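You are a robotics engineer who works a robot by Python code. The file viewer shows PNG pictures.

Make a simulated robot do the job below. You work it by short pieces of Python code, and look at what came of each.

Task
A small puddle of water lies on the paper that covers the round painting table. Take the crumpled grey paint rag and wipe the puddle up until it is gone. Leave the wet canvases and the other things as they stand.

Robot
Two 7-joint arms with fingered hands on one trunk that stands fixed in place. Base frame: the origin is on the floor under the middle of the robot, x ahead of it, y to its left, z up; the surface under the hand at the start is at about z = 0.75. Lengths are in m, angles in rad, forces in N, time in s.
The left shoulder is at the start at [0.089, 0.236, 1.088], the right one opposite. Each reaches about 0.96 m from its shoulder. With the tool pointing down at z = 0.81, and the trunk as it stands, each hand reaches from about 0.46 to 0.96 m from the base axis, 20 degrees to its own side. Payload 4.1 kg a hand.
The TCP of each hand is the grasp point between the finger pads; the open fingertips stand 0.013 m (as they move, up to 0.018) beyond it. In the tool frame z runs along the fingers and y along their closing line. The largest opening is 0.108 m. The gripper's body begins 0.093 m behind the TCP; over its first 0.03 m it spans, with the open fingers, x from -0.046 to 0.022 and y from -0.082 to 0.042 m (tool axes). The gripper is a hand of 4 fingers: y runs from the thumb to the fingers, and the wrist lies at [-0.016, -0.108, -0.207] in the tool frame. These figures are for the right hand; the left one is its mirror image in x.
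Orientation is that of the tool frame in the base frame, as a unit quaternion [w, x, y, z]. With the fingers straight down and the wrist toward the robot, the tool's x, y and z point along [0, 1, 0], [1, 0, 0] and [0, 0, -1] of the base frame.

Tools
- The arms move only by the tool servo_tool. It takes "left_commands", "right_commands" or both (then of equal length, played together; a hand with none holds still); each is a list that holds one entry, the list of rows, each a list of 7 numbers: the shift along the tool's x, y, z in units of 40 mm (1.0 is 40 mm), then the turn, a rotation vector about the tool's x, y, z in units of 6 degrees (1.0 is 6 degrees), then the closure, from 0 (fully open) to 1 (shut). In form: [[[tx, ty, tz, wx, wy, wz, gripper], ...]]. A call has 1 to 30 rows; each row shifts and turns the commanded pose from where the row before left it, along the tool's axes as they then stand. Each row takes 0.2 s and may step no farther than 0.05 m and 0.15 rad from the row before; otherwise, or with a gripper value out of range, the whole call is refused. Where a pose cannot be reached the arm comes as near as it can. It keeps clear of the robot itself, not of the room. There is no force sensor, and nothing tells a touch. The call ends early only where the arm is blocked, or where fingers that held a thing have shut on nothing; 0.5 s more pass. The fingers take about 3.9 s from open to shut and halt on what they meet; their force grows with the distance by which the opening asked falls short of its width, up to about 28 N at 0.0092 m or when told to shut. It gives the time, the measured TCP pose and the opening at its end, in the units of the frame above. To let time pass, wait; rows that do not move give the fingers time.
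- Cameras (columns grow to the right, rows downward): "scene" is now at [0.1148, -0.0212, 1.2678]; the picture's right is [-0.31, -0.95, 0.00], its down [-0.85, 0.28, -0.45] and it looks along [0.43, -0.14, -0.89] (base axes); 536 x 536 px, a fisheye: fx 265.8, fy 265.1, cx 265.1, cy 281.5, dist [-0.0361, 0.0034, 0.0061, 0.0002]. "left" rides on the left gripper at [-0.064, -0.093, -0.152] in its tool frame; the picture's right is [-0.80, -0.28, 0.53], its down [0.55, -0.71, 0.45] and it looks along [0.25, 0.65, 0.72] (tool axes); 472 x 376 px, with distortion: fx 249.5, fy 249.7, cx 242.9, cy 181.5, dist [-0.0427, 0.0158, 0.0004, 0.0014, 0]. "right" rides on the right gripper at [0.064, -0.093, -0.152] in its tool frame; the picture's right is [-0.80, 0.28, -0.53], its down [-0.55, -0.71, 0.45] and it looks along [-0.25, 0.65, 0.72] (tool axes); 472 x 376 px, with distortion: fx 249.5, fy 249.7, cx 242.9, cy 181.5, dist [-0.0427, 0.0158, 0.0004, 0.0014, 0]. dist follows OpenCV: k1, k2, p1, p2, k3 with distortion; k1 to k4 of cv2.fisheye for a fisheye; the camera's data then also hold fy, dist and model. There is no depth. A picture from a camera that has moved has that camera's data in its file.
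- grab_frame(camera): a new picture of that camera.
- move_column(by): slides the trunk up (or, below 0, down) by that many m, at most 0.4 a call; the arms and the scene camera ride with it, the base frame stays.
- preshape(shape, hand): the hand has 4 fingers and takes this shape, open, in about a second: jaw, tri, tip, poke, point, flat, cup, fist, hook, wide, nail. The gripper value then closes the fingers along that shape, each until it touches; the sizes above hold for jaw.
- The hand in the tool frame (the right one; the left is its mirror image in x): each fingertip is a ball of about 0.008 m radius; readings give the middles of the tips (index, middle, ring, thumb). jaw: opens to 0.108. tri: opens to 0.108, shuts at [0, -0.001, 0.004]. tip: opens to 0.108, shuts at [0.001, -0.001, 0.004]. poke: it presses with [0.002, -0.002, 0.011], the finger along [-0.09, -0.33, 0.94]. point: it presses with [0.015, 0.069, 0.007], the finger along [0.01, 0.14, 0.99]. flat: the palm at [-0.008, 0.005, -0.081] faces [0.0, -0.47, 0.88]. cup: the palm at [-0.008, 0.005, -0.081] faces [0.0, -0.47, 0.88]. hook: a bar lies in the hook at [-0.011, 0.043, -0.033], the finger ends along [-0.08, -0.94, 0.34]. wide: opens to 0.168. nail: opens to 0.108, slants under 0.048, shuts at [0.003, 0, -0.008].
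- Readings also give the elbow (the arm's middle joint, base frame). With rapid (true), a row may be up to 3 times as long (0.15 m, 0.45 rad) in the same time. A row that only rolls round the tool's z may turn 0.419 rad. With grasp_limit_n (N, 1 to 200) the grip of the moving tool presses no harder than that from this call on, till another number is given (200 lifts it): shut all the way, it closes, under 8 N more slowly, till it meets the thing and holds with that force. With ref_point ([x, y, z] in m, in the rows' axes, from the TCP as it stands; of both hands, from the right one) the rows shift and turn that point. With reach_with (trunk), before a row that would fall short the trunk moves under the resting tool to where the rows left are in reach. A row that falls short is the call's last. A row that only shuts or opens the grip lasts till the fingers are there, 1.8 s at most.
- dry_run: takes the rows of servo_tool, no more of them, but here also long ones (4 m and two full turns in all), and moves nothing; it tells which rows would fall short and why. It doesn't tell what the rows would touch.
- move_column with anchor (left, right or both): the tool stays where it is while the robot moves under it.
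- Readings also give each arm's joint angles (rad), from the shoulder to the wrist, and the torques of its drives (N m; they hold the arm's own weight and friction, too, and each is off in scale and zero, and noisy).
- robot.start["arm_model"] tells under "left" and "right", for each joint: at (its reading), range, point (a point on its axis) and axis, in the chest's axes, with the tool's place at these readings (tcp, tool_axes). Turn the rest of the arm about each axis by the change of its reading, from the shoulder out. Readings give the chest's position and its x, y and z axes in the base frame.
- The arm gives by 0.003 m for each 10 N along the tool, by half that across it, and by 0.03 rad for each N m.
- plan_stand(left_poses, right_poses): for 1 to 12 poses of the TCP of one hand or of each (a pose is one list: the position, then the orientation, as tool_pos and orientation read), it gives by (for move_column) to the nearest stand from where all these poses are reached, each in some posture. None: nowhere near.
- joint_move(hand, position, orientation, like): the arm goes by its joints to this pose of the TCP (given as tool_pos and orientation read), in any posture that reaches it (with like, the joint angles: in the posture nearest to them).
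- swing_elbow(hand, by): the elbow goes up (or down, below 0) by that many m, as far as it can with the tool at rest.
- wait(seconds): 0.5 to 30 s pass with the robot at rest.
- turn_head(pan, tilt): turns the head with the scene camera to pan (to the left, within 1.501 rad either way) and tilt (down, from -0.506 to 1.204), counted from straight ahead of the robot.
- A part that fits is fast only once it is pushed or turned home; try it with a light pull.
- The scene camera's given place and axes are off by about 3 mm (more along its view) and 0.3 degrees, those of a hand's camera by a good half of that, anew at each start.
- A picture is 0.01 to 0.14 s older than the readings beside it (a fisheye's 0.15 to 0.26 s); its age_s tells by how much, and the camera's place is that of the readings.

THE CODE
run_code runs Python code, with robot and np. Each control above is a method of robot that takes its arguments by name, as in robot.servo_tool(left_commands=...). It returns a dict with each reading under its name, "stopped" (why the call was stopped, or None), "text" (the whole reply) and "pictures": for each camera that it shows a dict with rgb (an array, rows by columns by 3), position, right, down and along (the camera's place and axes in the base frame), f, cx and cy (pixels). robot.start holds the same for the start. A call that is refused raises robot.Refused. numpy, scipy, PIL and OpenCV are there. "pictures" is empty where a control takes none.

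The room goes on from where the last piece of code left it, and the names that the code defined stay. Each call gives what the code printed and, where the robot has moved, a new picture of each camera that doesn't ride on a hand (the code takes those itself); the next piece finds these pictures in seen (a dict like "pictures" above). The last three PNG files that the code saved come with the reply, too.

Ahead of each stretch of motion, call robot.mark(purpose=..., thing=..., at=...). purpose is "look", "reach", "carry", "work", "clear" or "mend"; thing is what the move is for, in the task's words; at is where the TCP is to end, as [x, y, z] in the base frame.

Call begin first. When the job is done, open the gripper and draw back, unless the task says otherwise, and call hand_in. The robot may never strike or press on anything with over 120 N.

Request:
begin()

```text
The code runs in /workdir/runs/start0.
time_s: 0.0
left_tool_pos: [0.6695, 0.144, 0.9583]
left_orientation: [-0.001, 0.708, 0.707, -0.001]
left_finger_gap: 0.1077
left_shape: jaw
left_fingertips: [[-0.009, 0.0611, 0.0046], [0.0094, 0.0629, 0.004], [0.0283, 0.0622, 0.0008], [0.0073, -0.061, 0.0027]]
left_joint angles: [1.033, 0.665, -0.614, 2.005, 0.74, -1.868, 1.051]
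left_joint torques: [20.28, 4.83, 10.15, 2.14, -0.69, 0.37, 0.02]
left_elbow: [0.4137, 0.3975, 0.9667]
right_tool_pos: [0.548, -0.4387, 0.9603]
right_orientation: [-0.001, 0.707, 0.707, -0.001]
right_finger_gap: 0.1079
right_shape: jaw
right_fingertips: [[0.0089, 0.0613, 0.004], [-0.0103, 0.0616, 0.0041], [-0.0277, 0.062, 0.0002], [-0.0066, -0.0613, 0.0021]]
right_joint angles: [0.318, 1.536, -0.089, 2.246, 1.23, -1.292, 0.81]
right_joint torques: [7.49, 15.45, 10.04, -0.41, -0.97, 0.66, 0.03]
right_elbow: [0.1459, -0.6157, 1.0784]
trunk travel left (down, up): [-0.585, 0.355]
chest position: [0.0037, -0.0015, 1.079]
chest axes: [[1.0, -0.0002, -0.0037], [0.0002, 1.0, 0.0012], [0.0037, -0.0012, 1.0]]
head pan, tilt: [-0.316, 1.098]
at 0 s; pictures: scene
```

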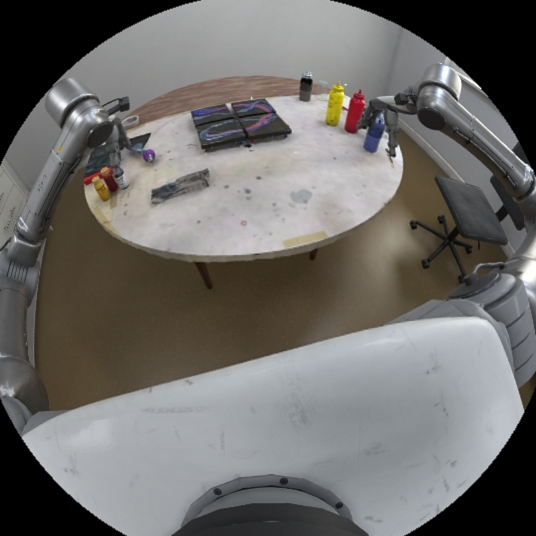

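```python
from PIL import Image
import cv2
print(robot.start.keys())
P={}
for c in ['scene','left','right']:
    r=robot.grab_frame(camera=c)
    P[c]=r['pictures'][c]
    print({k:v for k,v in P[c].items() if k!='rgb'})
Image.fromarray(P['scene']['rgb']).crop((70,50,430,290)).resize((1440,960),Image.LANCZOS).save('s.png')
Image.fromarray(P['left']['rgb']).resize((944,752),Image.LANCZOS).save('l.png')
Image.fromarray(P['right']['rgb']).resize((944,752),Image.LANCZOS).save('r.png')
print(robot.start['arm_model'])
```

```text
dict_keys(['stopped', 'text', 'time_s', 'left_tool_pos', 'left_orientation', 'left_finger_gap', 'left_shape', 'left_fingertips', 'left_joint angles', 'left_joint torques', 'left_elbow', 'right_tool_pos', 'right_orientation', 'right_finger_gap', 'right_shape', 'right_fingertips', 'right_joint angles', 'right_joint torques', 'right_elbow', 'trunk travel left (down, up)', 'chest position', 'chest axes', 'head pan, tilt', 'pictures', 'arm_model'])
{'position': array([ 0.1148, -0.0212,  1.2678]), 'right': array([-0.3116, -0.9502,  0.    ]), 'down': array([-0.8474,  0.2779, -0.4523]), 'along': array([ 0.4298, -0.1409, -0.8918]), 'f': 265.8, 'cx': 265.1, 'cy': 281.5, 'fy': 265.1, 'dist': array([-0.0361,  0.0034,  0.0061,  0.0002]), 'model': 'fisheye', 'age_s': 0.192}
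{'position': array([0.5767, 0.0792, 1.1109]), 'right': array([-0.2836, -0.7985, -0.5311]), 'down': array([-0.7063,  0.5484, -0.4475]), 'along': array([ 0.6486,  0.2483, -0.7196]), 'f': 249.5, 'cx': 242.9, 'cy': 181.5, 'fy': 249.7, 'dist': array([-0.0427,  0.0158,  0.0004,  0.0014,  0.    ]), 'model': 'radial', 'age_s': 0.038}
{'position': array([ 0.4551, -0.3746,  1.1128]), 'right': array([ 0.2833, -0.798 ,  0.5319]), 'down': array([-0.7068, -0.5486, -0.4466]), 'along': array([ 0.6482, -0.2495, -0.7194]), 'f': 249.5, 'cx': 242.9, 'cy': 181.5, 'fy': 249.7, 'dist': array([-0.0427,  0.0158,  0.0004,  0.0014,  0.    ]), 'model': 'radial', 'age_s': 0.027}
{'left': {'at': [1.03393, 0.66532, -0.61436, 2.00538, 0.73932, -1.8682, 1.05086], 'range': [[-1.15192, 2.96706], [-0.40143, 2.56563], [-2.56563, 2.56563], [0.03491, 2.51327], [-2.86234, 2.86234], [-2.00713, 2.00713], [-3.00197, 3.00197]], 'point': [[0.066, 0.167, 0.0003], [0.0847, 0.2374, 0.0105], [0.177, 0.2928, -0.0295], [0.4112, 0.4002, -0.1098], [0.4632, 0.3173, -0.0591], [0.553, 0.1636, 0.0924], [0.5864, 0.1636, 0.0487]], 'axis': [[0.0011, -0.9557, -0.2943], [0.5084, -0.2529, 0.8232], [-0.8039, -0.482, 0.3484], [-0.0408, -0.5396, -0.8409], [-0.1998, 0.829, -0.5223], [-0.6898, -0.4976, -0.526], [-0.6068, 0.001, 0.7948]], 'slides': [False, False, False, False, False, False, False], 'tcp': [0.6625, 0.1471, -0.1139], 'tool_axes': [[-0.0001, 1.0, -0.0014], [1.0, 0.0001, 0.0063], [0.0063, -0.0014, -1.0]]}, 'right': {'at': [0.31817, 1.53519, -0.08831, 2.24641, 1.22958, -1.29102, 0.81053], 'range': [[-1.15192, 2.96706], [-0.40143, 2.56563], [-2.56563, 2.56563], [0.03491, 2.51327], [-2.86234, 2.86234], [-2.00713, 2.00713], [-3.00197, 3.00197]], 'point': [[0.066, -0.1643, 0.0007], [0.0728, -0.2376, 0.0019], [0.0847, -0.3518, -0.0002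], [0.143, -0.6153, 0.0018], [0.2379, -0.5642, 0.0247], [0.4312, -0.4524, 0.094], [0.4645, -0.4525, 0.0503]], 'axis': [[-0.0011, -0.955, 0.2967], [-0.9487, -0.0928, -0.3023], [0.1031, -0.9945, -0.0182], [-0.2141, -0.0401, 0.976], [0.6934, 0.6975, 0.1808], [0.5767, -0.6877, 0.441], [0.6066, -0.0011, -0.795]], 'slides': [False, False, False, False, False, False, False], 'tcp': [0.5406, -0.4366, -0.1123], 'tool_axes': [[-0.0009, 1.0, -0.002], [1.0, 0.0009, 0.006], [0.006, -0.002, -1.0]]}}
at 0 s; pictures: s.png, l.png, r.png
```

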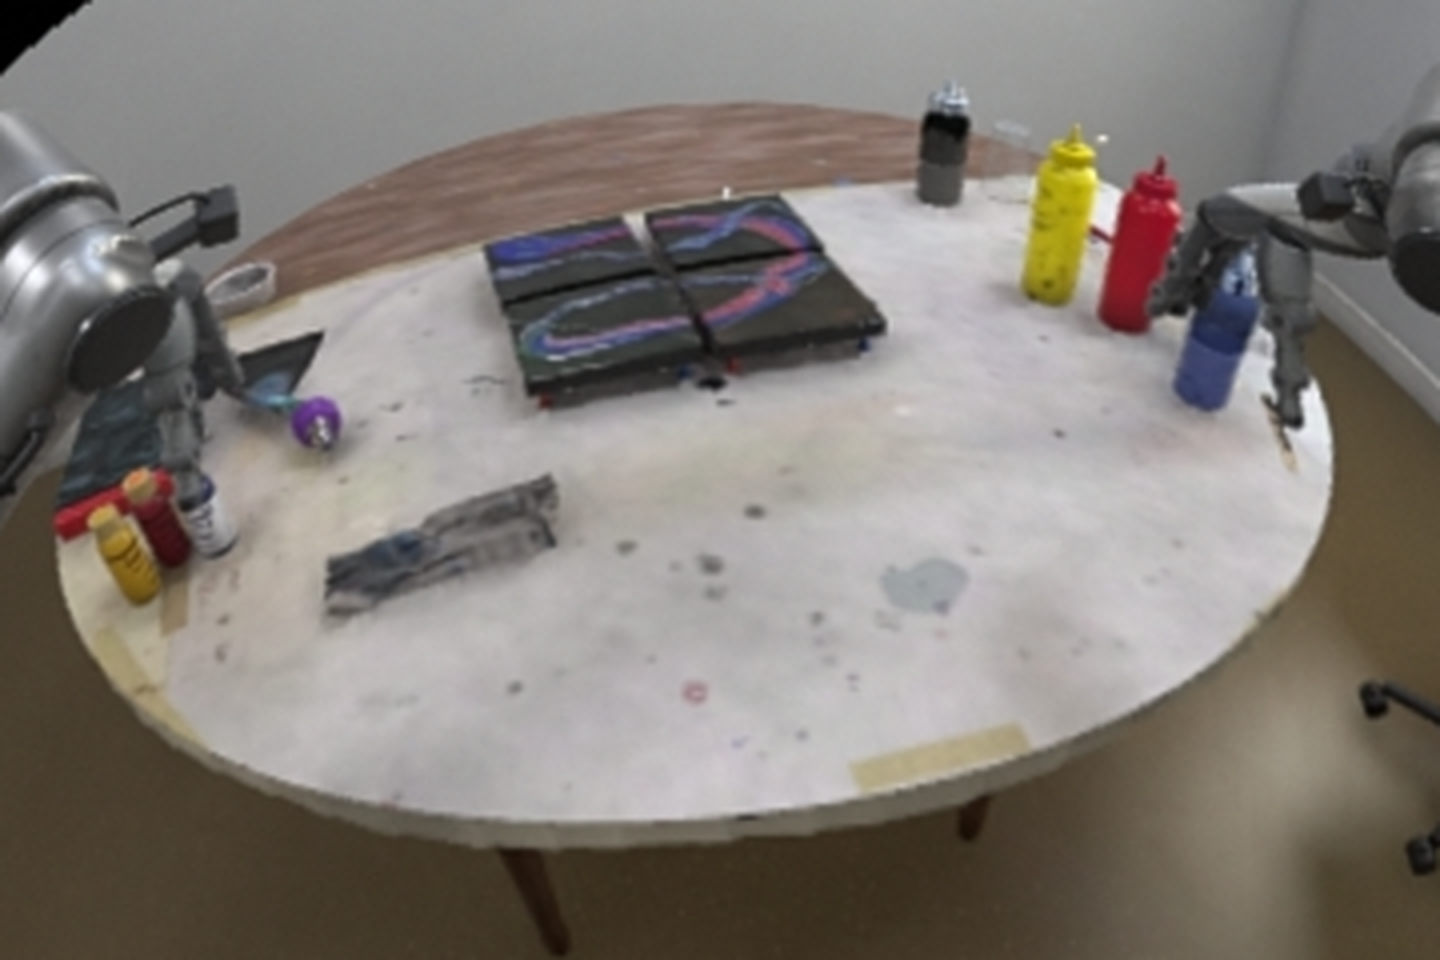

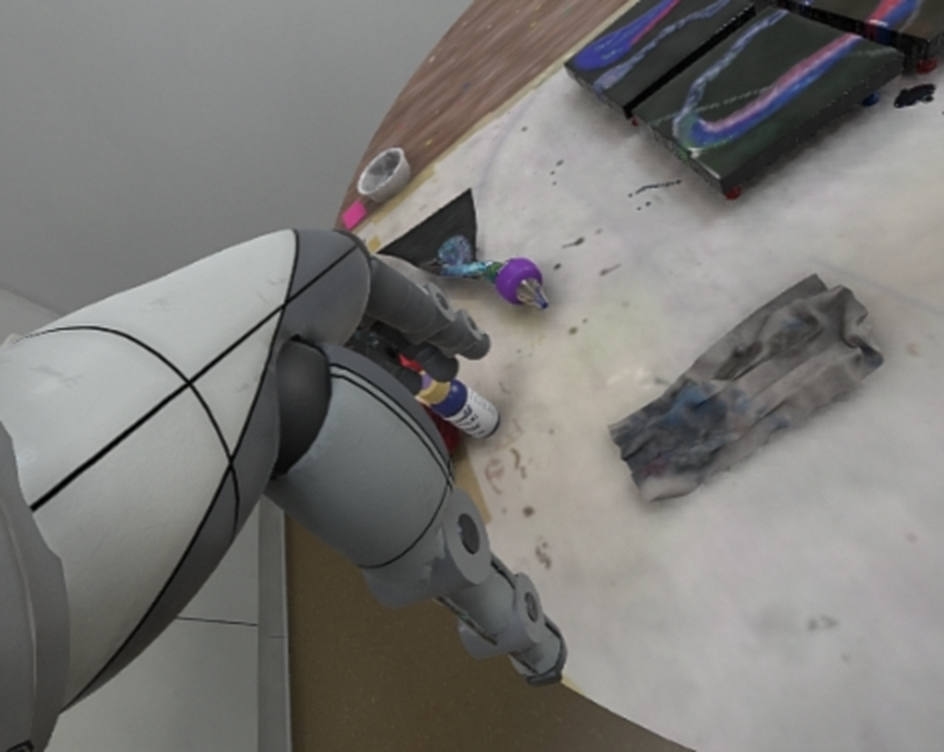

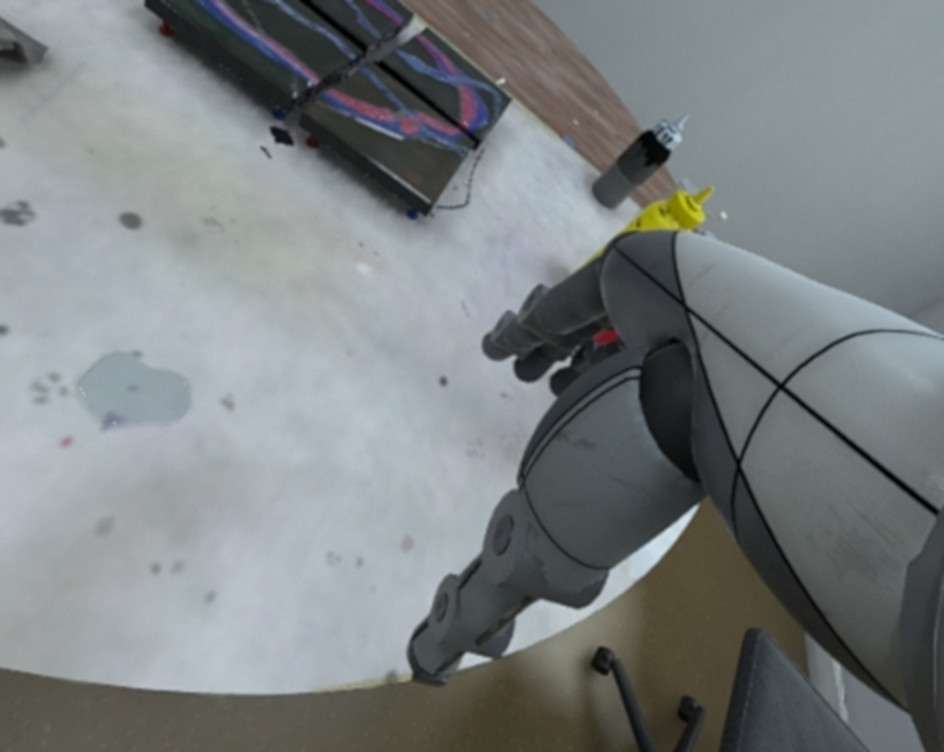

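```python
def ray(p,u,v):
    K=np.array([[p['f'],0,p['cx']],[0,p['fy'],p['cy']],[0,0,1]])
    pt=np.array([[[u,v]]],float)
    if p['model']=='fisheye': x,y=cv2.fisheye.undistortPoints(pt,K,np.array(p['dist']))[0,0]
    else: x,y=cv2.undistortPoints(pt,K,np.array(p['dist']))[0,0]
    d=x*p['right']+y*p['down']+p['along']
    return np.array(p['position']),d/np.linalg.norm(d)
def onz(p,u,v,z=0.75):
    o,d=ray(p,u,v); return o+d*(z-o[2])/d[2]
def proj(p,X):
    X=np.asarray(X,float).reshape(-1,3)-p['position']
    c=np.stack([X@p['right'],X@p['down'],X@p['along']],1)
    K=np.array([[p['f'],0,p['cx']],[0,p['fy'],p['cy']],[0,0,1]])
    if p['model']=='fisheye': uv=cv2.fisheye.projectPoints(c[:,None,:],np.zeros(3),np.zeros(3),K,np.array(p['dist']))[0][:,0]
    else:
        x=c[:,0]/c[:,2];y=c[:,1]/c[:,2];k1,k2,p1,p2,k3=p['dist'];r2=x*x+y*y
        s=1+k1*r2+k2*r2*r2
        uv=np.stack([p['f']*(x*s+2*p1*x*y+p2*(r2+2*x*x))+p['cx'],p['fy']*(y*s+p1*(r2+2*y*y)+2*p2*x*y)+p['cy']],1)
    uv[c[:,2]<=0]=-1e4
    return uv
def tri(obs):
    A=np.zeros((3,3));b=np.zeros(3);R=[]
    for p,u,v in obs:
        o,d=ray(p,u,v);M=np.eye(3)-np.outer(d,d);A+=M;b+=M@o;R.append((o,M))
    X=np.linalg.solve(A,b)
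    return X.round(4),[round(float(np.linalg.norm(M@(X-o))),4) for o,M in R]
def ortho(p,x0,x1,y0,y1,z=0.75,res=0.001,grid=0.05):
    xs=np.arange(x1,x0,-res);ys=np.arange(y1,y0,-res)
    XX,YY=np.meshgrid(xs,ys,indexing='ij')
    uv=proj(p,np.stack([XX,YY,np.full_like(XX,z)],-1)).reshape(len(xs),len(ys),2).astype(np.float32)
    im=cv2.remap(p['rgb'],uv[...,0],uv[...,1],cv2.INTER_CUBIC)
    if grid:
        for x in np.arange(np.ceil(x0/grid)*grid,x1,grid):
            r=int(round((x1-x)/res));cv2.putText(im,'%.2f'%x,(0,r),0,0.4,(255,0,0),1)
            for y in np.arange(np.ceil(y0/grid)*grid,y1,grid):
                c=int(round((y1-y)/res));cv2.drawMarker(im,(c,r),(0,200,0),0,6,1)
        for y in np.arange(np.ceil(y0/grid)*grid,y1,grid):
            c=int(round((y1-y)/res));cv2.putText(im,'%.2f'%y,(c-15,12),0,0.4,(255,0,0),1)
    return im
for c in P: Image.fromarray(ortho(P[c],0.35,1.05,-0.65,0.4)).save('o_%s.png'%c)
S=lambda u,v:(P['scene'],70+(u+.5)/4-.5,50+(v+.5)/4-.5)
L=lambda u,v:(P['left'],(u+.5)/2-.5,(v+.5)/2-.5)
Rr=lambda u,v:(P['right'],(u+.5)/2-.5,(v+.5)/2-.5)
print('blot',tri([S(711,383),L(915,96),Rr(282,136)]))
print('spot',tri([S(755,512),Rr(130,220)]))
print('spot',tri([S(1059,433),Rr(443,381)]))
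print('spot',tri([S(515,687),L(821,624)]))
print('spot',tri([S(222,620),L(529,511)]))
print('rag',tri([S(553,475),L(815,274),Rr(48,50)]))
print('rag',tri([S(327,558),L(610,428)]))
print('rag',tri([S(328,615),L(645,502)]))
print('rag',tri([S(556,545),L(884,362)]))
print('rag blue',tri([S(403,545),L(697,408)]))
```

```text
blot (array([ 0.8769, -0.2085,  0.7522]), [0.001, 0.0005, 0.0007])
spot (array([ 0.6956, -0.1909,  0.7507]), [0.0, 0.0])
spot (array([ 0.7338, -0.4675,  0.7491]), [0.0001, 0.0001])
spot (array([0.6019, 0.0427, 0.7283]), [0.0349, 0.0349])
spot (array([0.741 , 0.2165, 0.7557]), [0.0017, 0.0017])
rag (array([ 0.7818, -0.0557,  0.7628]), [0.0003, 0.0009, 0.0009])
rag (array([0.7634, 0.1264, 0.7617]), [0.0008, 0.0008])
rag (array([0.7026, 0.1298, 0.7573]), [0.0003, 0.0003])
rag (array([ 0.7067, -0.0445,  0.7554]), [0.0005, 0.0005])
rag blue (array([0.7369, 0.0648, 0.7715]), [0.0001, 0.0001])
at 0 s; pictures: o_scene.png, o_left.png, o_right.png
```

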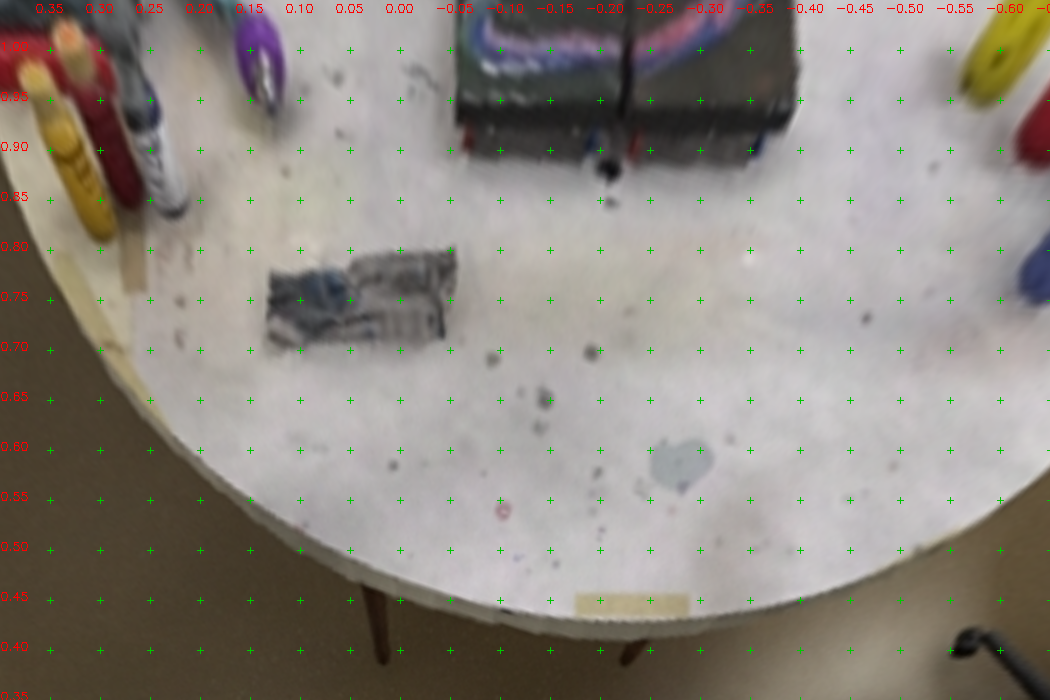

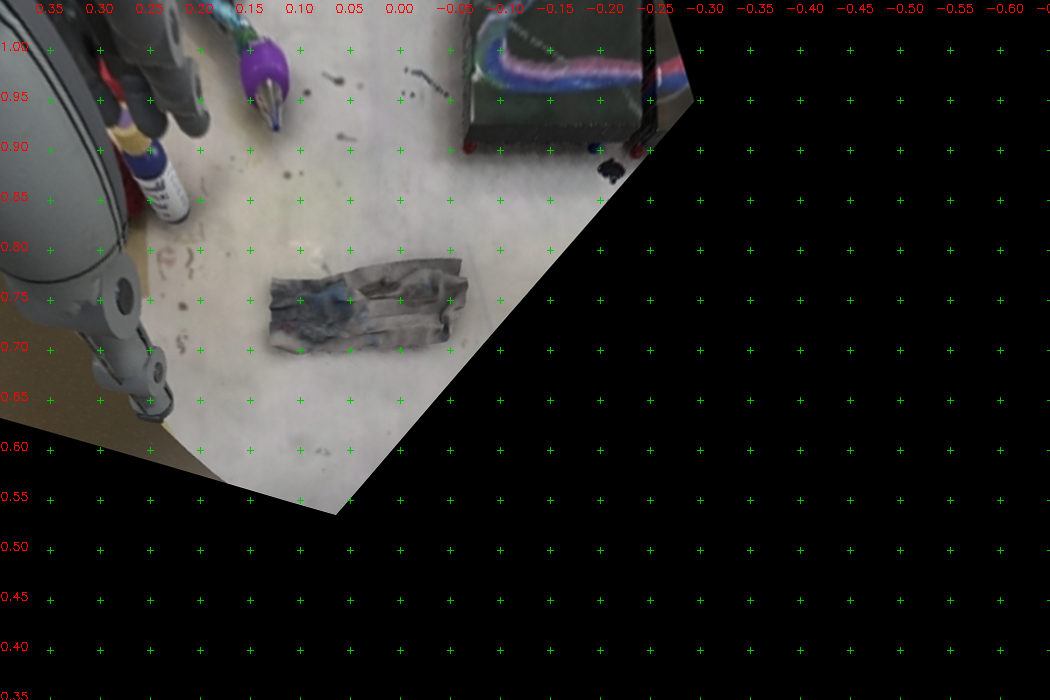

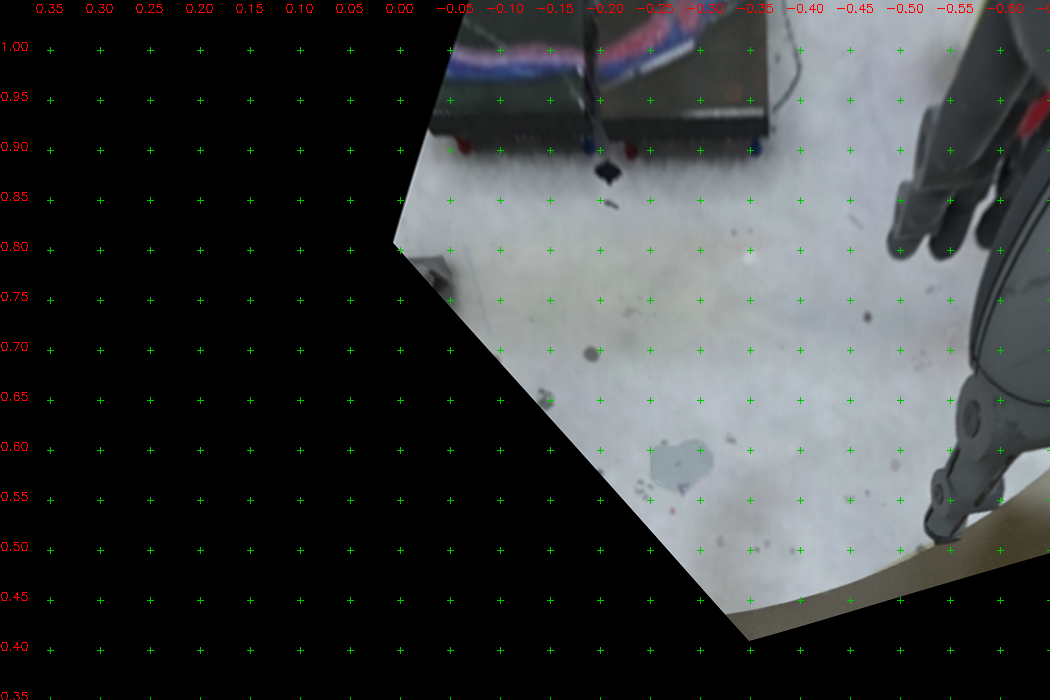

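```python
from scipy.spatial.transform import Rotation as Rot, Slerp
Image.fromarray(P['left']['rgb']).crop((290,120,460,270)).resize((1190,1050),Image.BICUBIC).save('l.png')
Image.fromarray(P['scene']['rgb']).crop((140,155,225,215)).resize((1190,840),Image.BICUBIC).save('s.png')
Image.fromarray(P['right']['rgb']).crop((0,0,60,50)).resize((840,700),Image.BICUBIC).save('r.png')
def q2R(q): return Rot.from_quat([q[1],q[2],q[3],q[0]])
def R2q(R): x,y,z,w=R.as_quat(); return [w,x,y,z]
R0=Rot.from_matrix(np.array([[0,1,0],[1,0,0],[0,0,-1]]).T)
def Rz(d): return Rot.from_euler('z',d,degrees=True)
def rows_from(p,R,poses):
    rows=[];p=np.array(p,float)
    for q,Q,g in poses:
        q=np.array(q,float)
        rows.append([*map(float,R.inv().apply(q-p)/0.04),*map(float,np.degrees((R.inv()*Q).as_rotvec())/6),float(g)])
        p,R=q,Q
    return rows
st=robot.start
for h in ['left','right']:
  for yaw2 in ([4,-20,-40] if h=='left' else [4]):
    poses=[([0.74,0.04,0.83],Rz(4)*R0,0),([0.74,0.04,0.765],Rz(4)*R0,0),([0.74,0.04,0.82],Rz(4)*R0,0),([0.585,-0.28,0.82],Rz(yaw2)*R0,0),([0.585,-0.28,0.765],Rz(yaw2)*R0,0),([0.53,-0.28,0.765],Rz(yaw2)*R0,0),([0.585,-0.34,0.765],Rz(yaw2)*R0,0)]
    rows=rows_from(st[h+'_tool_pos'],q2R(st[h+'_orientation']),poses)
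    try:
        r=robot.dry_run(**{h+'_commands':[rows]});print(h,yaw2,r['text'])
    except Exception as e: print(e)
```

```text
left 4 left hand would fall short: row 7 (row 7: the arm would meet the robot's body; short by 0.041 m and 0.0 rad; no clear posture reaches the last pose from here; it does with the tool turned by [-0.175, -0.192, 0.0] rad about the base axes; with reach_with the robot looks for a place from which the rows are in reach)
left fingertips at the last pose, as now bent (base frame): [[0.647, -0.343, 0.762], [0.646, -0.324, 0.762], [0.645, -0.306, 0.766], [0.524, -0.336, 0.764]]
left -20 every row is in reach
left fingertips at the last pose, as now bent (base frame): [[0.64, -0.368, 0.762], [0.647, -0.35, 0.762], [0.653, -0.333, 0.766], [0.53, -0.311, 0.764]]
left -40 every row is in reach
left fingertips at the last pose, as now bent (base frame): [[0.626, -0.384, 0.762], [0.639, -0.371, 0.762], [0.651, -0.357, 0.766], [0.543, -0.294, 0.764]]
right 4 every row is in reach
right fingertips at the last pose, as now bent (base frame): [[0.644, -0.326, 0.762], [0.646, -0.345, 0.762], [0.648, -0.363, 0.766], [0.524, -0.351, 0.764]]
at 0 s; pictures: scene, l.png, s.png, r.png
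```

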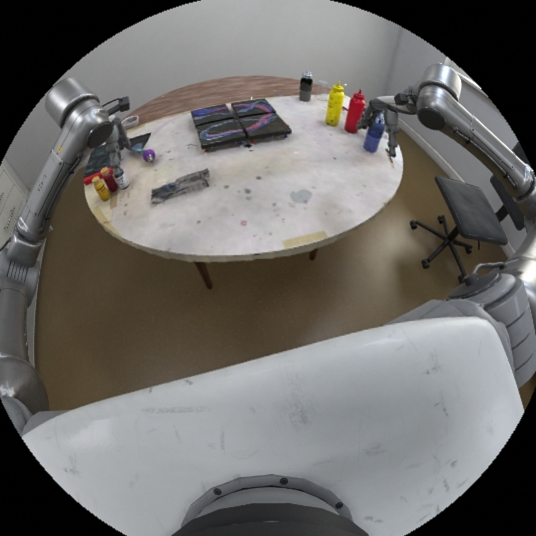

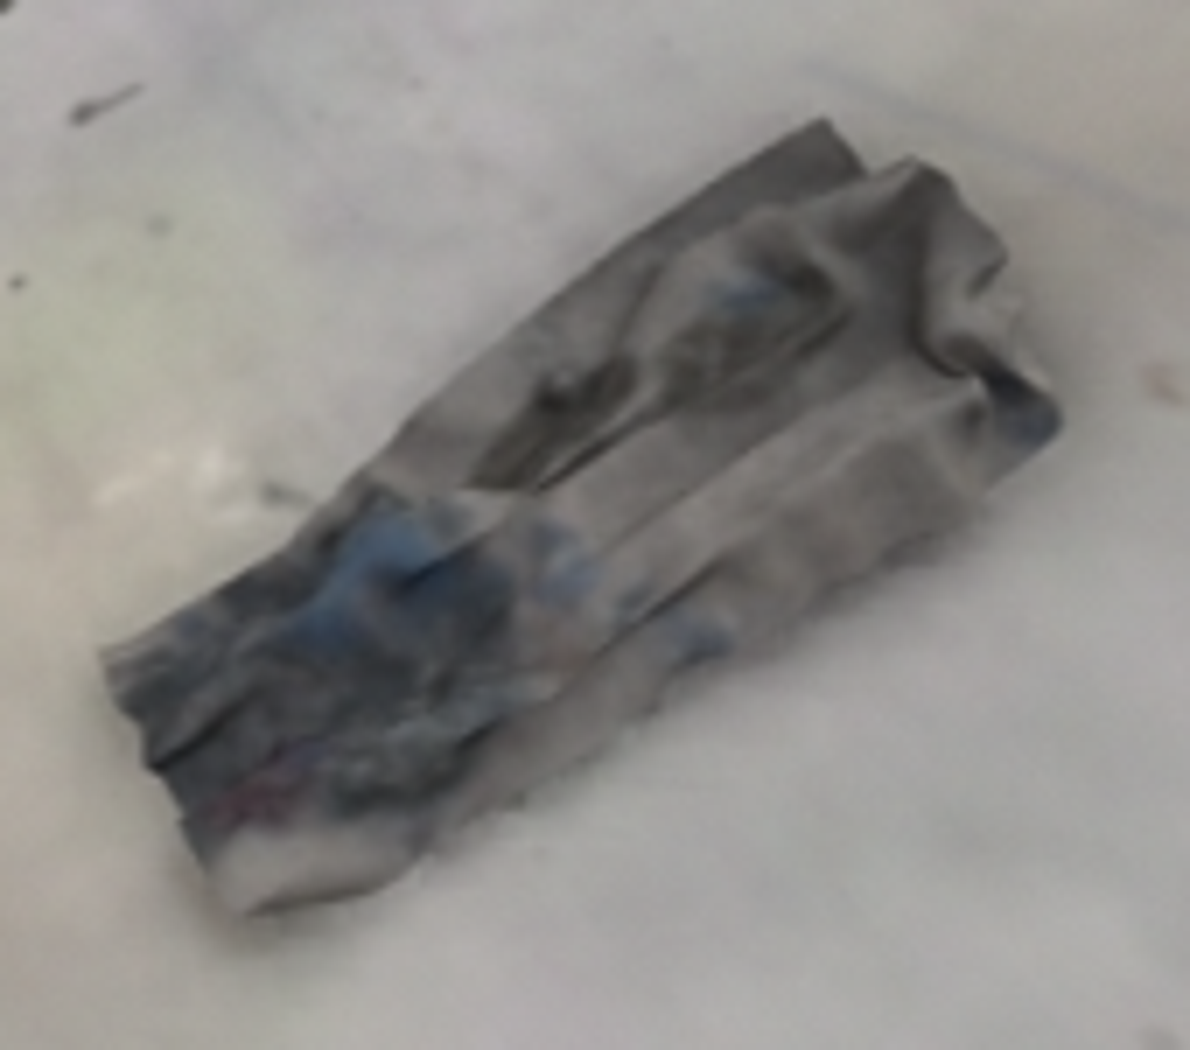

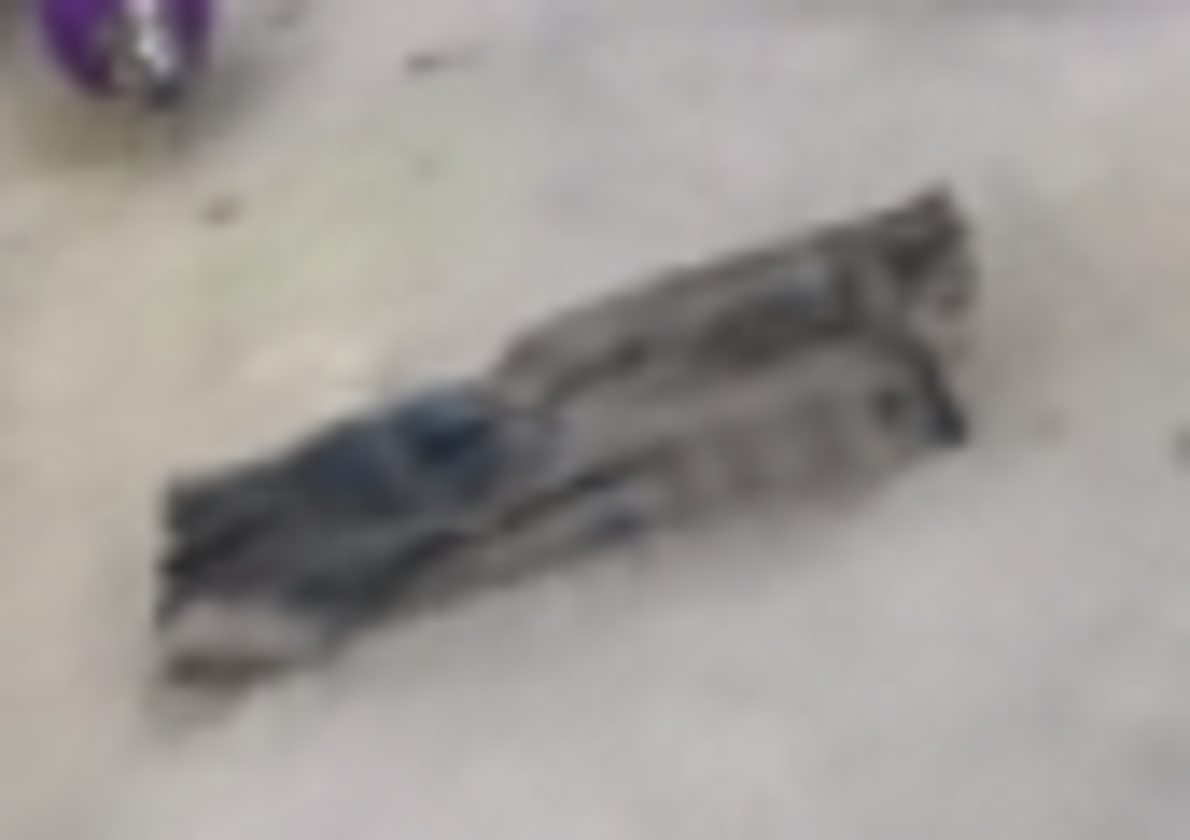

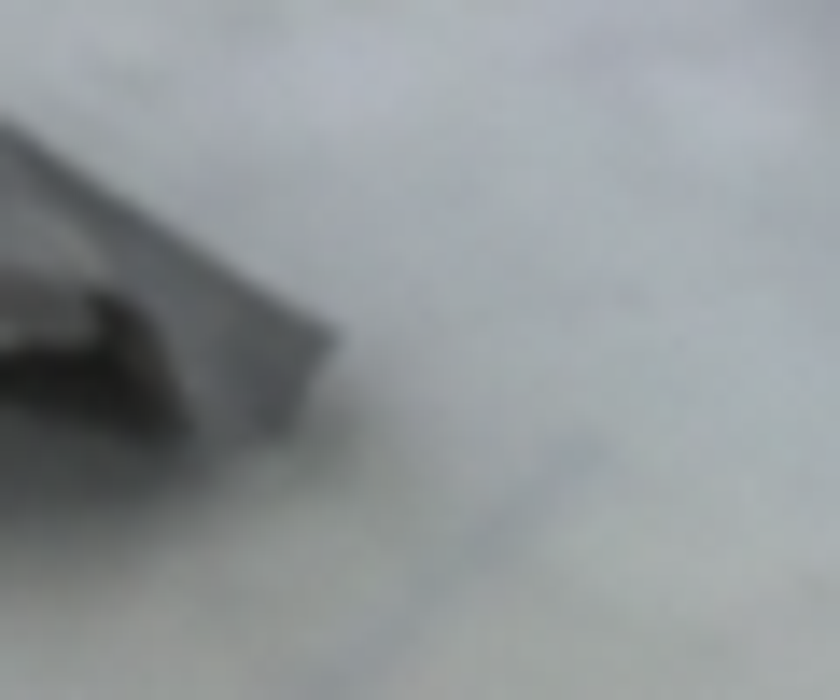

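```python
from scipy.interpolate import CubicSpline
cur={'p':np.array(st['left_tool_pos']),'R':q2R(st['left_orientation']),'g':0.0}
def show(r):
    print({k:r[k] for k in ['stopped','time_s','left_tool_pos','left_orientation','left_finger_gap','left_fingertips','left_joint torques','left_joint angles','left_elbow','chest position']})
def play(poses,**kw):
    r=None
    for i in range(0,len(poses),30):
        ch=poses[i:i+30]
        r=robot.servo_tool(left_commands=[rows_from(cur['p'],cur['R'],ch)],**kw)
        cur.update(p=np.array(ch[-1][0],float),R=ch[-1][1],g=ch[-1][2])
        if r['stopped']: print(r['text']);break
    show(r);print('cmd',cur['p'].round(4));return r
def bez(ctrl,R1=None,g1=None,step=0.025,n=None):
    from math import comb
    C=np.array([cur['p']]+[np.array(c,float) for c in ctrl]);k=len(C)-1
    t=np.linspace(0,1,400);B=sum(comb(k,i)*((t**i*(1-t)**(k-i))[:,None])*C[i] for i in range(k+1))
    s=np.r_[0,np.cumsum(np.linalg.norm(np.diff(B,axis=0),axis=1))]
    R1=cur['R'] if R1 is None else R1; g1=cur['g'] if g1 is None else g1
    if n is None: n=max(2,int(np.ceil(s[-1]/step)),int(np.ceil((cur['R'].inv()*R1).magnitude()/0.08)))
    sl=Slerp([0,1],Rot.concatenate([cur['R'],R1]));out=[]
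    for i in range(1,n+1):
        u=i/n;e=0.4*u+0.6*(3*u*u-2*u**3);e=min(e,1)
        out.append((np.array([np.interp(e*s[-1],s,B[:,j]) for j in range(3)]),sl(e),cur['g']+(g1-cur['g'])*u))
    return out
def snap(cams=('scene','left','right')):
    return {c:robot.grab_frame(camera=c)['pictures'][c] for c in cams}
Rg=Rz(4)*R0
robot.mark(purpose='reach',thing='crumpled grey paint rag',at=[0.738,0.031,0.769])
r=play(bez([[0.738,0.031,0.92],[0.738,0.031,0.82]],Rg,0.1))
P1=snap()
Image.fromarray(P1['left']['rgb']).resize((1416,1128),Image.BICUBIC).save('l.png')
Image.fromarray(P1['scene']['rgb']).crop((70,50,430,290)).resize((1440,960),Image.LANCZOS).save('s.png')
```

```text
{'stopped': None, 'time_s': 3.0, 'left_tool_pos': [0.7364, 0.0322, 0.8217], 'left_orientation': [0.001, 0.683, 0.73, 0.002], 'left_finger_gap': 0.0968, 'left_fingertips': [[-0.0077, 0.0562, 0.005], [0.0106, 0.057, 0.0043], [0.028, 0.0571, 0.0003], [0.0075, -0.056, 0.0033]], 'left_joint torques': [22.31, 4.63, 10.6, 2.6, -0.89, 0.17, -0.11], 'left_joint angles': [1.058, 0.421, -0.93, 1.599, 0.501, -1.574, 1.19], 'left_elbow': [0.4337, 0.3044, 0.9314], 'chest position': [0.0034, -0.0028, 1.0779]}
cmd [0.738 0.031 0.82 ]
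at 3 s; pictures: scene, l.png, s.png
```

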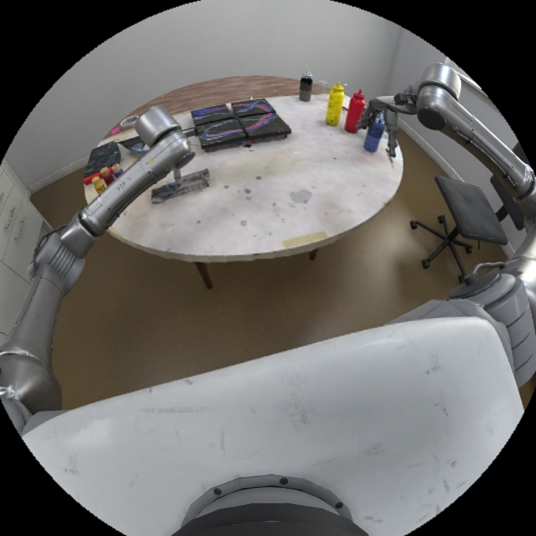

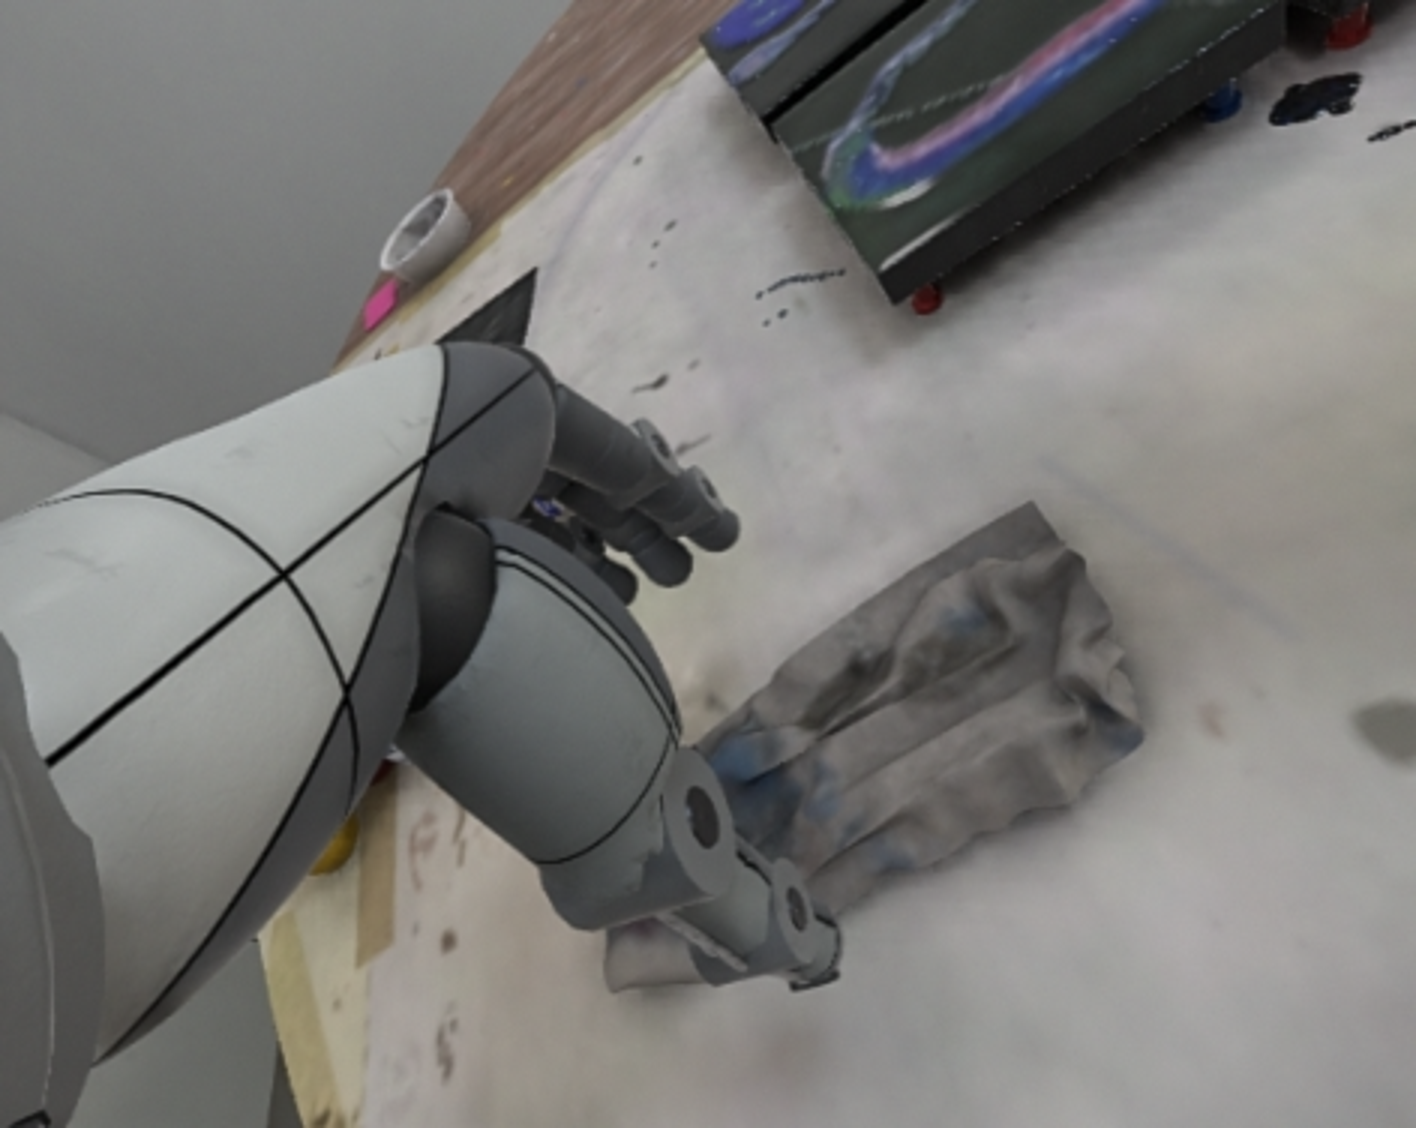

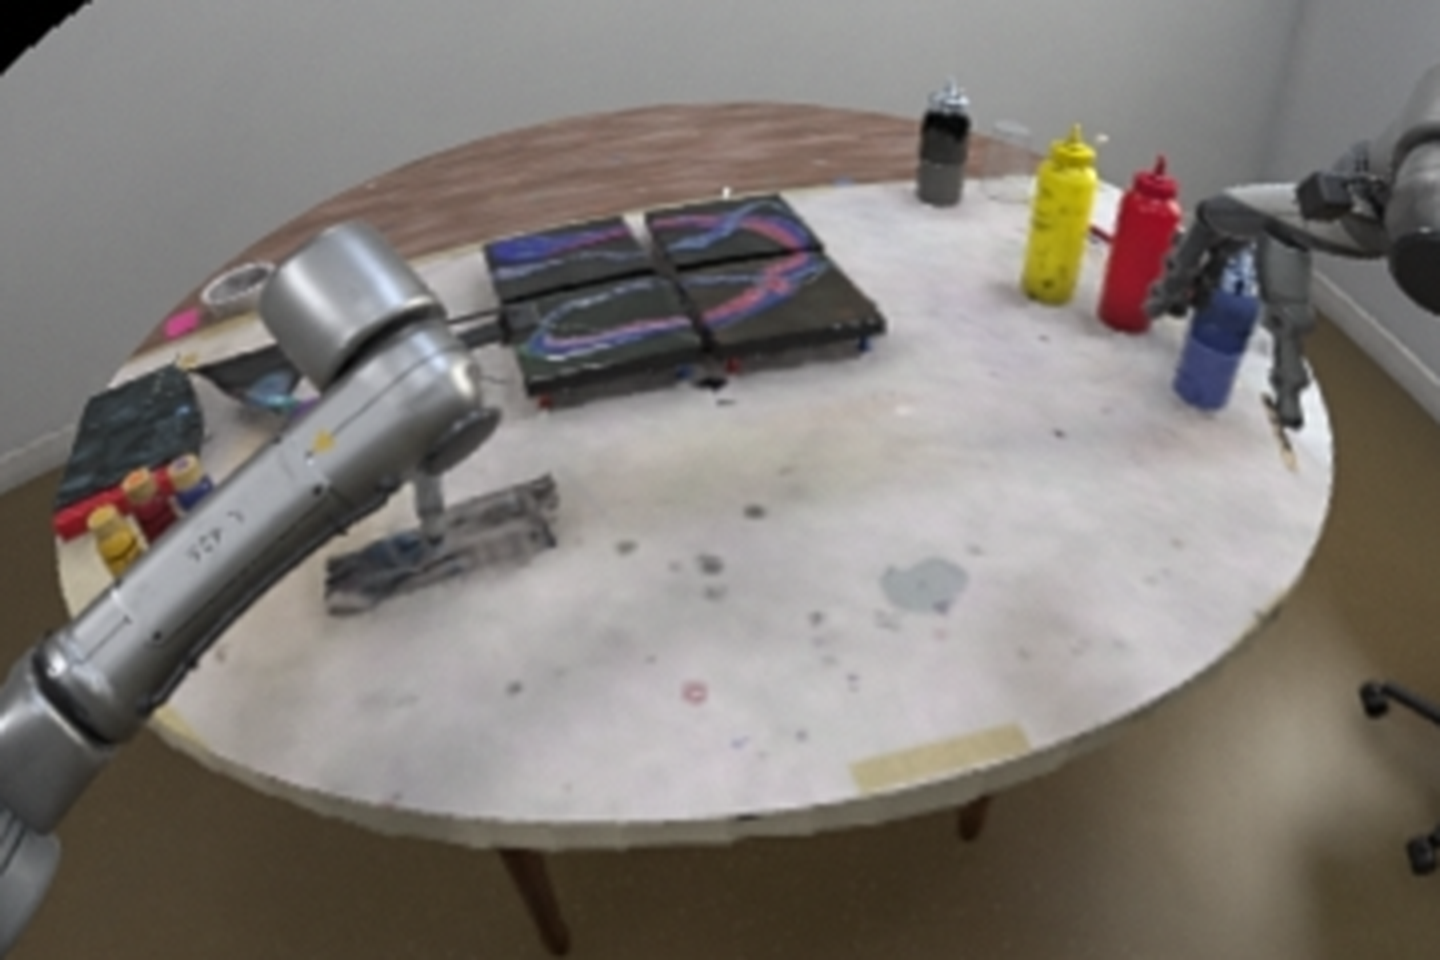

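```python
L1=lambda u,v:(P1['left'],(u+.5)/3-.5,(v+.5)/3-.5)
Lz=lambda u,v:(P['left'],290+(u+.5)/7-.5,120+(v+.5)/7-.5)
for n,o in dict(redspot=[Lz(1162,381),L1(1211,719)],spot=[L(529,511),L1(449,940)],blot=[L(915,96),L1(1316,99)],dash=[L(577,241),L1(657,382)],
  corner=[Lz(826,119),L1(1033,501)],corner2=[Lz(1062,420),L1(1144,738)],c3=[Lz(243,913),L1(611,991)],blue=[Lz(750,295),L1(962,620)],blue2=[Lz(700,640),L1(893,855)],blue3=[Lz(565,575),L1(820,800)],peak=[Lz(912,158),L1(1063,543)],fold=[Lz(535,490),L1(820,738)],edge=[Lz(415,412),L1(778,668)]).items(): print(n,tri(o))
a=[ortho(p,0.66,0.83,-0.1,0.17,z=0.757,res=0.0004,grid=0.02) for p in (P['left'],P1['left'],P['scene'])]
Image.fromarray(np.vstack(a)).save('o.png')
```

```text
redspot (array([ 0.7051, -0.0615,  0.7562]), [0.0004, 0.0004])
spot (array([0.7415, 0.2151, 0.7546]), [0.0001, 0.0001])
blot (array([ 0.8768, -0.2091,  0.7525]), [0.0002, 0.0002])
dash (array([0.966 , 0.063 , 0.7539]), [0.0002, 0.0002])
corner (array([ 0.7809, -0.055 ,  0.7661]), [0.0001, 0.0001])
corner2 (array([ 0.7076, -0.0454,  0.7565]), [0.0005, 0.0005])
c3 (array([0.6976, 0.1254, 0.7699]), [0.0, 0.0])
blue (array([ 0.7544, -0.0196,  0.7699]), [0.0001, 0.0001])
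blue2 (array([0.7038, 0.0277, 0.762 ]), [0.0003, 0.0003])
blue3 (array([0.7237, 0.0402, 0.7708]), [0.0, 0.0])
peak (array([ 0.756 , -0.0543,  0.7793]), [0.0002, 0.0002])
fold (array([0.7419, 0.0345, 0.7699]), [0.0004, 0.0004])
edge (array([0.7736, 0.0426, 0.7648]), [0.0003, 0.0003])
at 3 s; pictures: o.png
```

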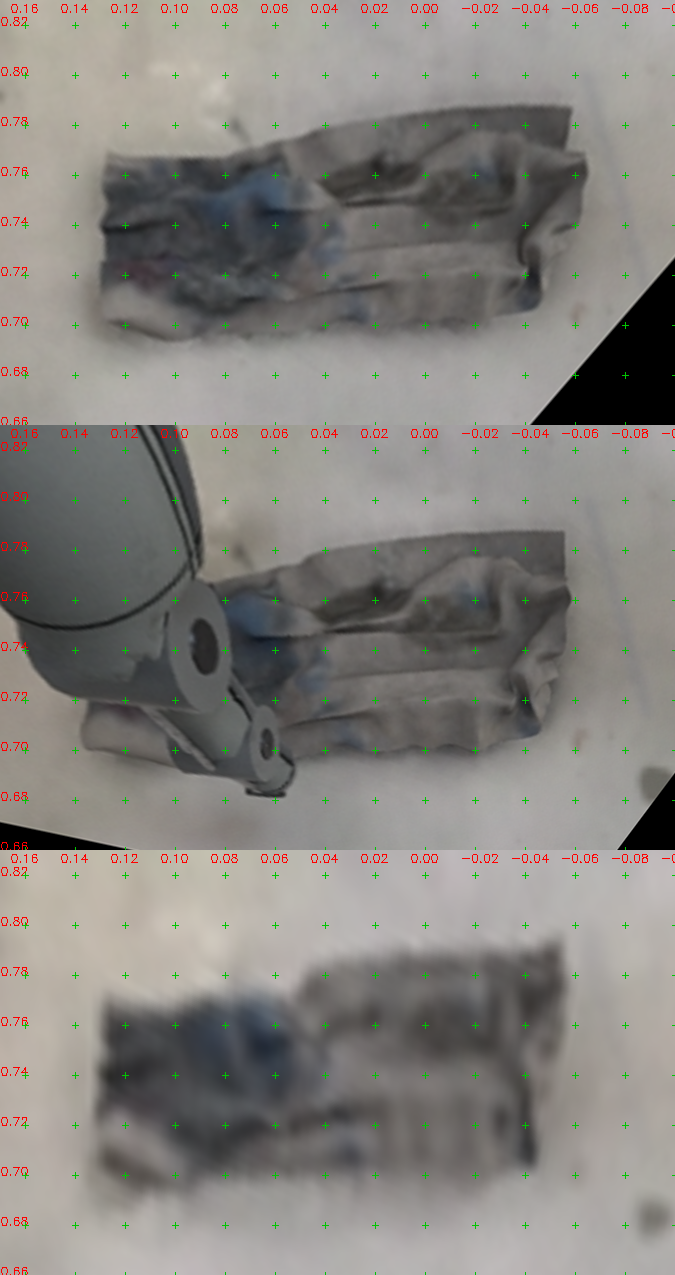

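```python
robot.mark(purpose='reach',thing='crumpled grey paint rag',at=[0.737,0.031,0.766])
r=play(bez([[0.737,0.031,0.766]],n=5))
P2=snap()
Image.fromarray(P2['left']['rgb']).resize((1416,1128),Image.BICUBIC).save('l.png')
```

```text
{'stopped': None, 'time_s': 4.4, 'left_tool_pos': [0.7375, 0.032, 0.7671], 'left_orientation': [0.001, 0.68, 0.733, 0.002], 'left_finger_gap': 0.0956, 'left_fingertips': [[-0.008, 0.0556, 0.0045], [0.0096, 0.0567, 0.0038], [0.028, 0.0571, 0.0003], [0.0069, -0.0556, 0.0024]], 'left_joint torques': [21.37, 3.98, 10.59, 3.2, -0.99, 0.3, 0.09], 'left_joint angles': [0.995, 0.394, -0.97, 1.538, 0.433, -1.491, 1.203], 'left_elbow': [0.4209, 0.3048, 0.9054], 'chest position': [0.0035, -0.0028, 1.0779]}
cmd [0.737 0.031 0.766]
at 4 s; pictures: scene, l.png
```

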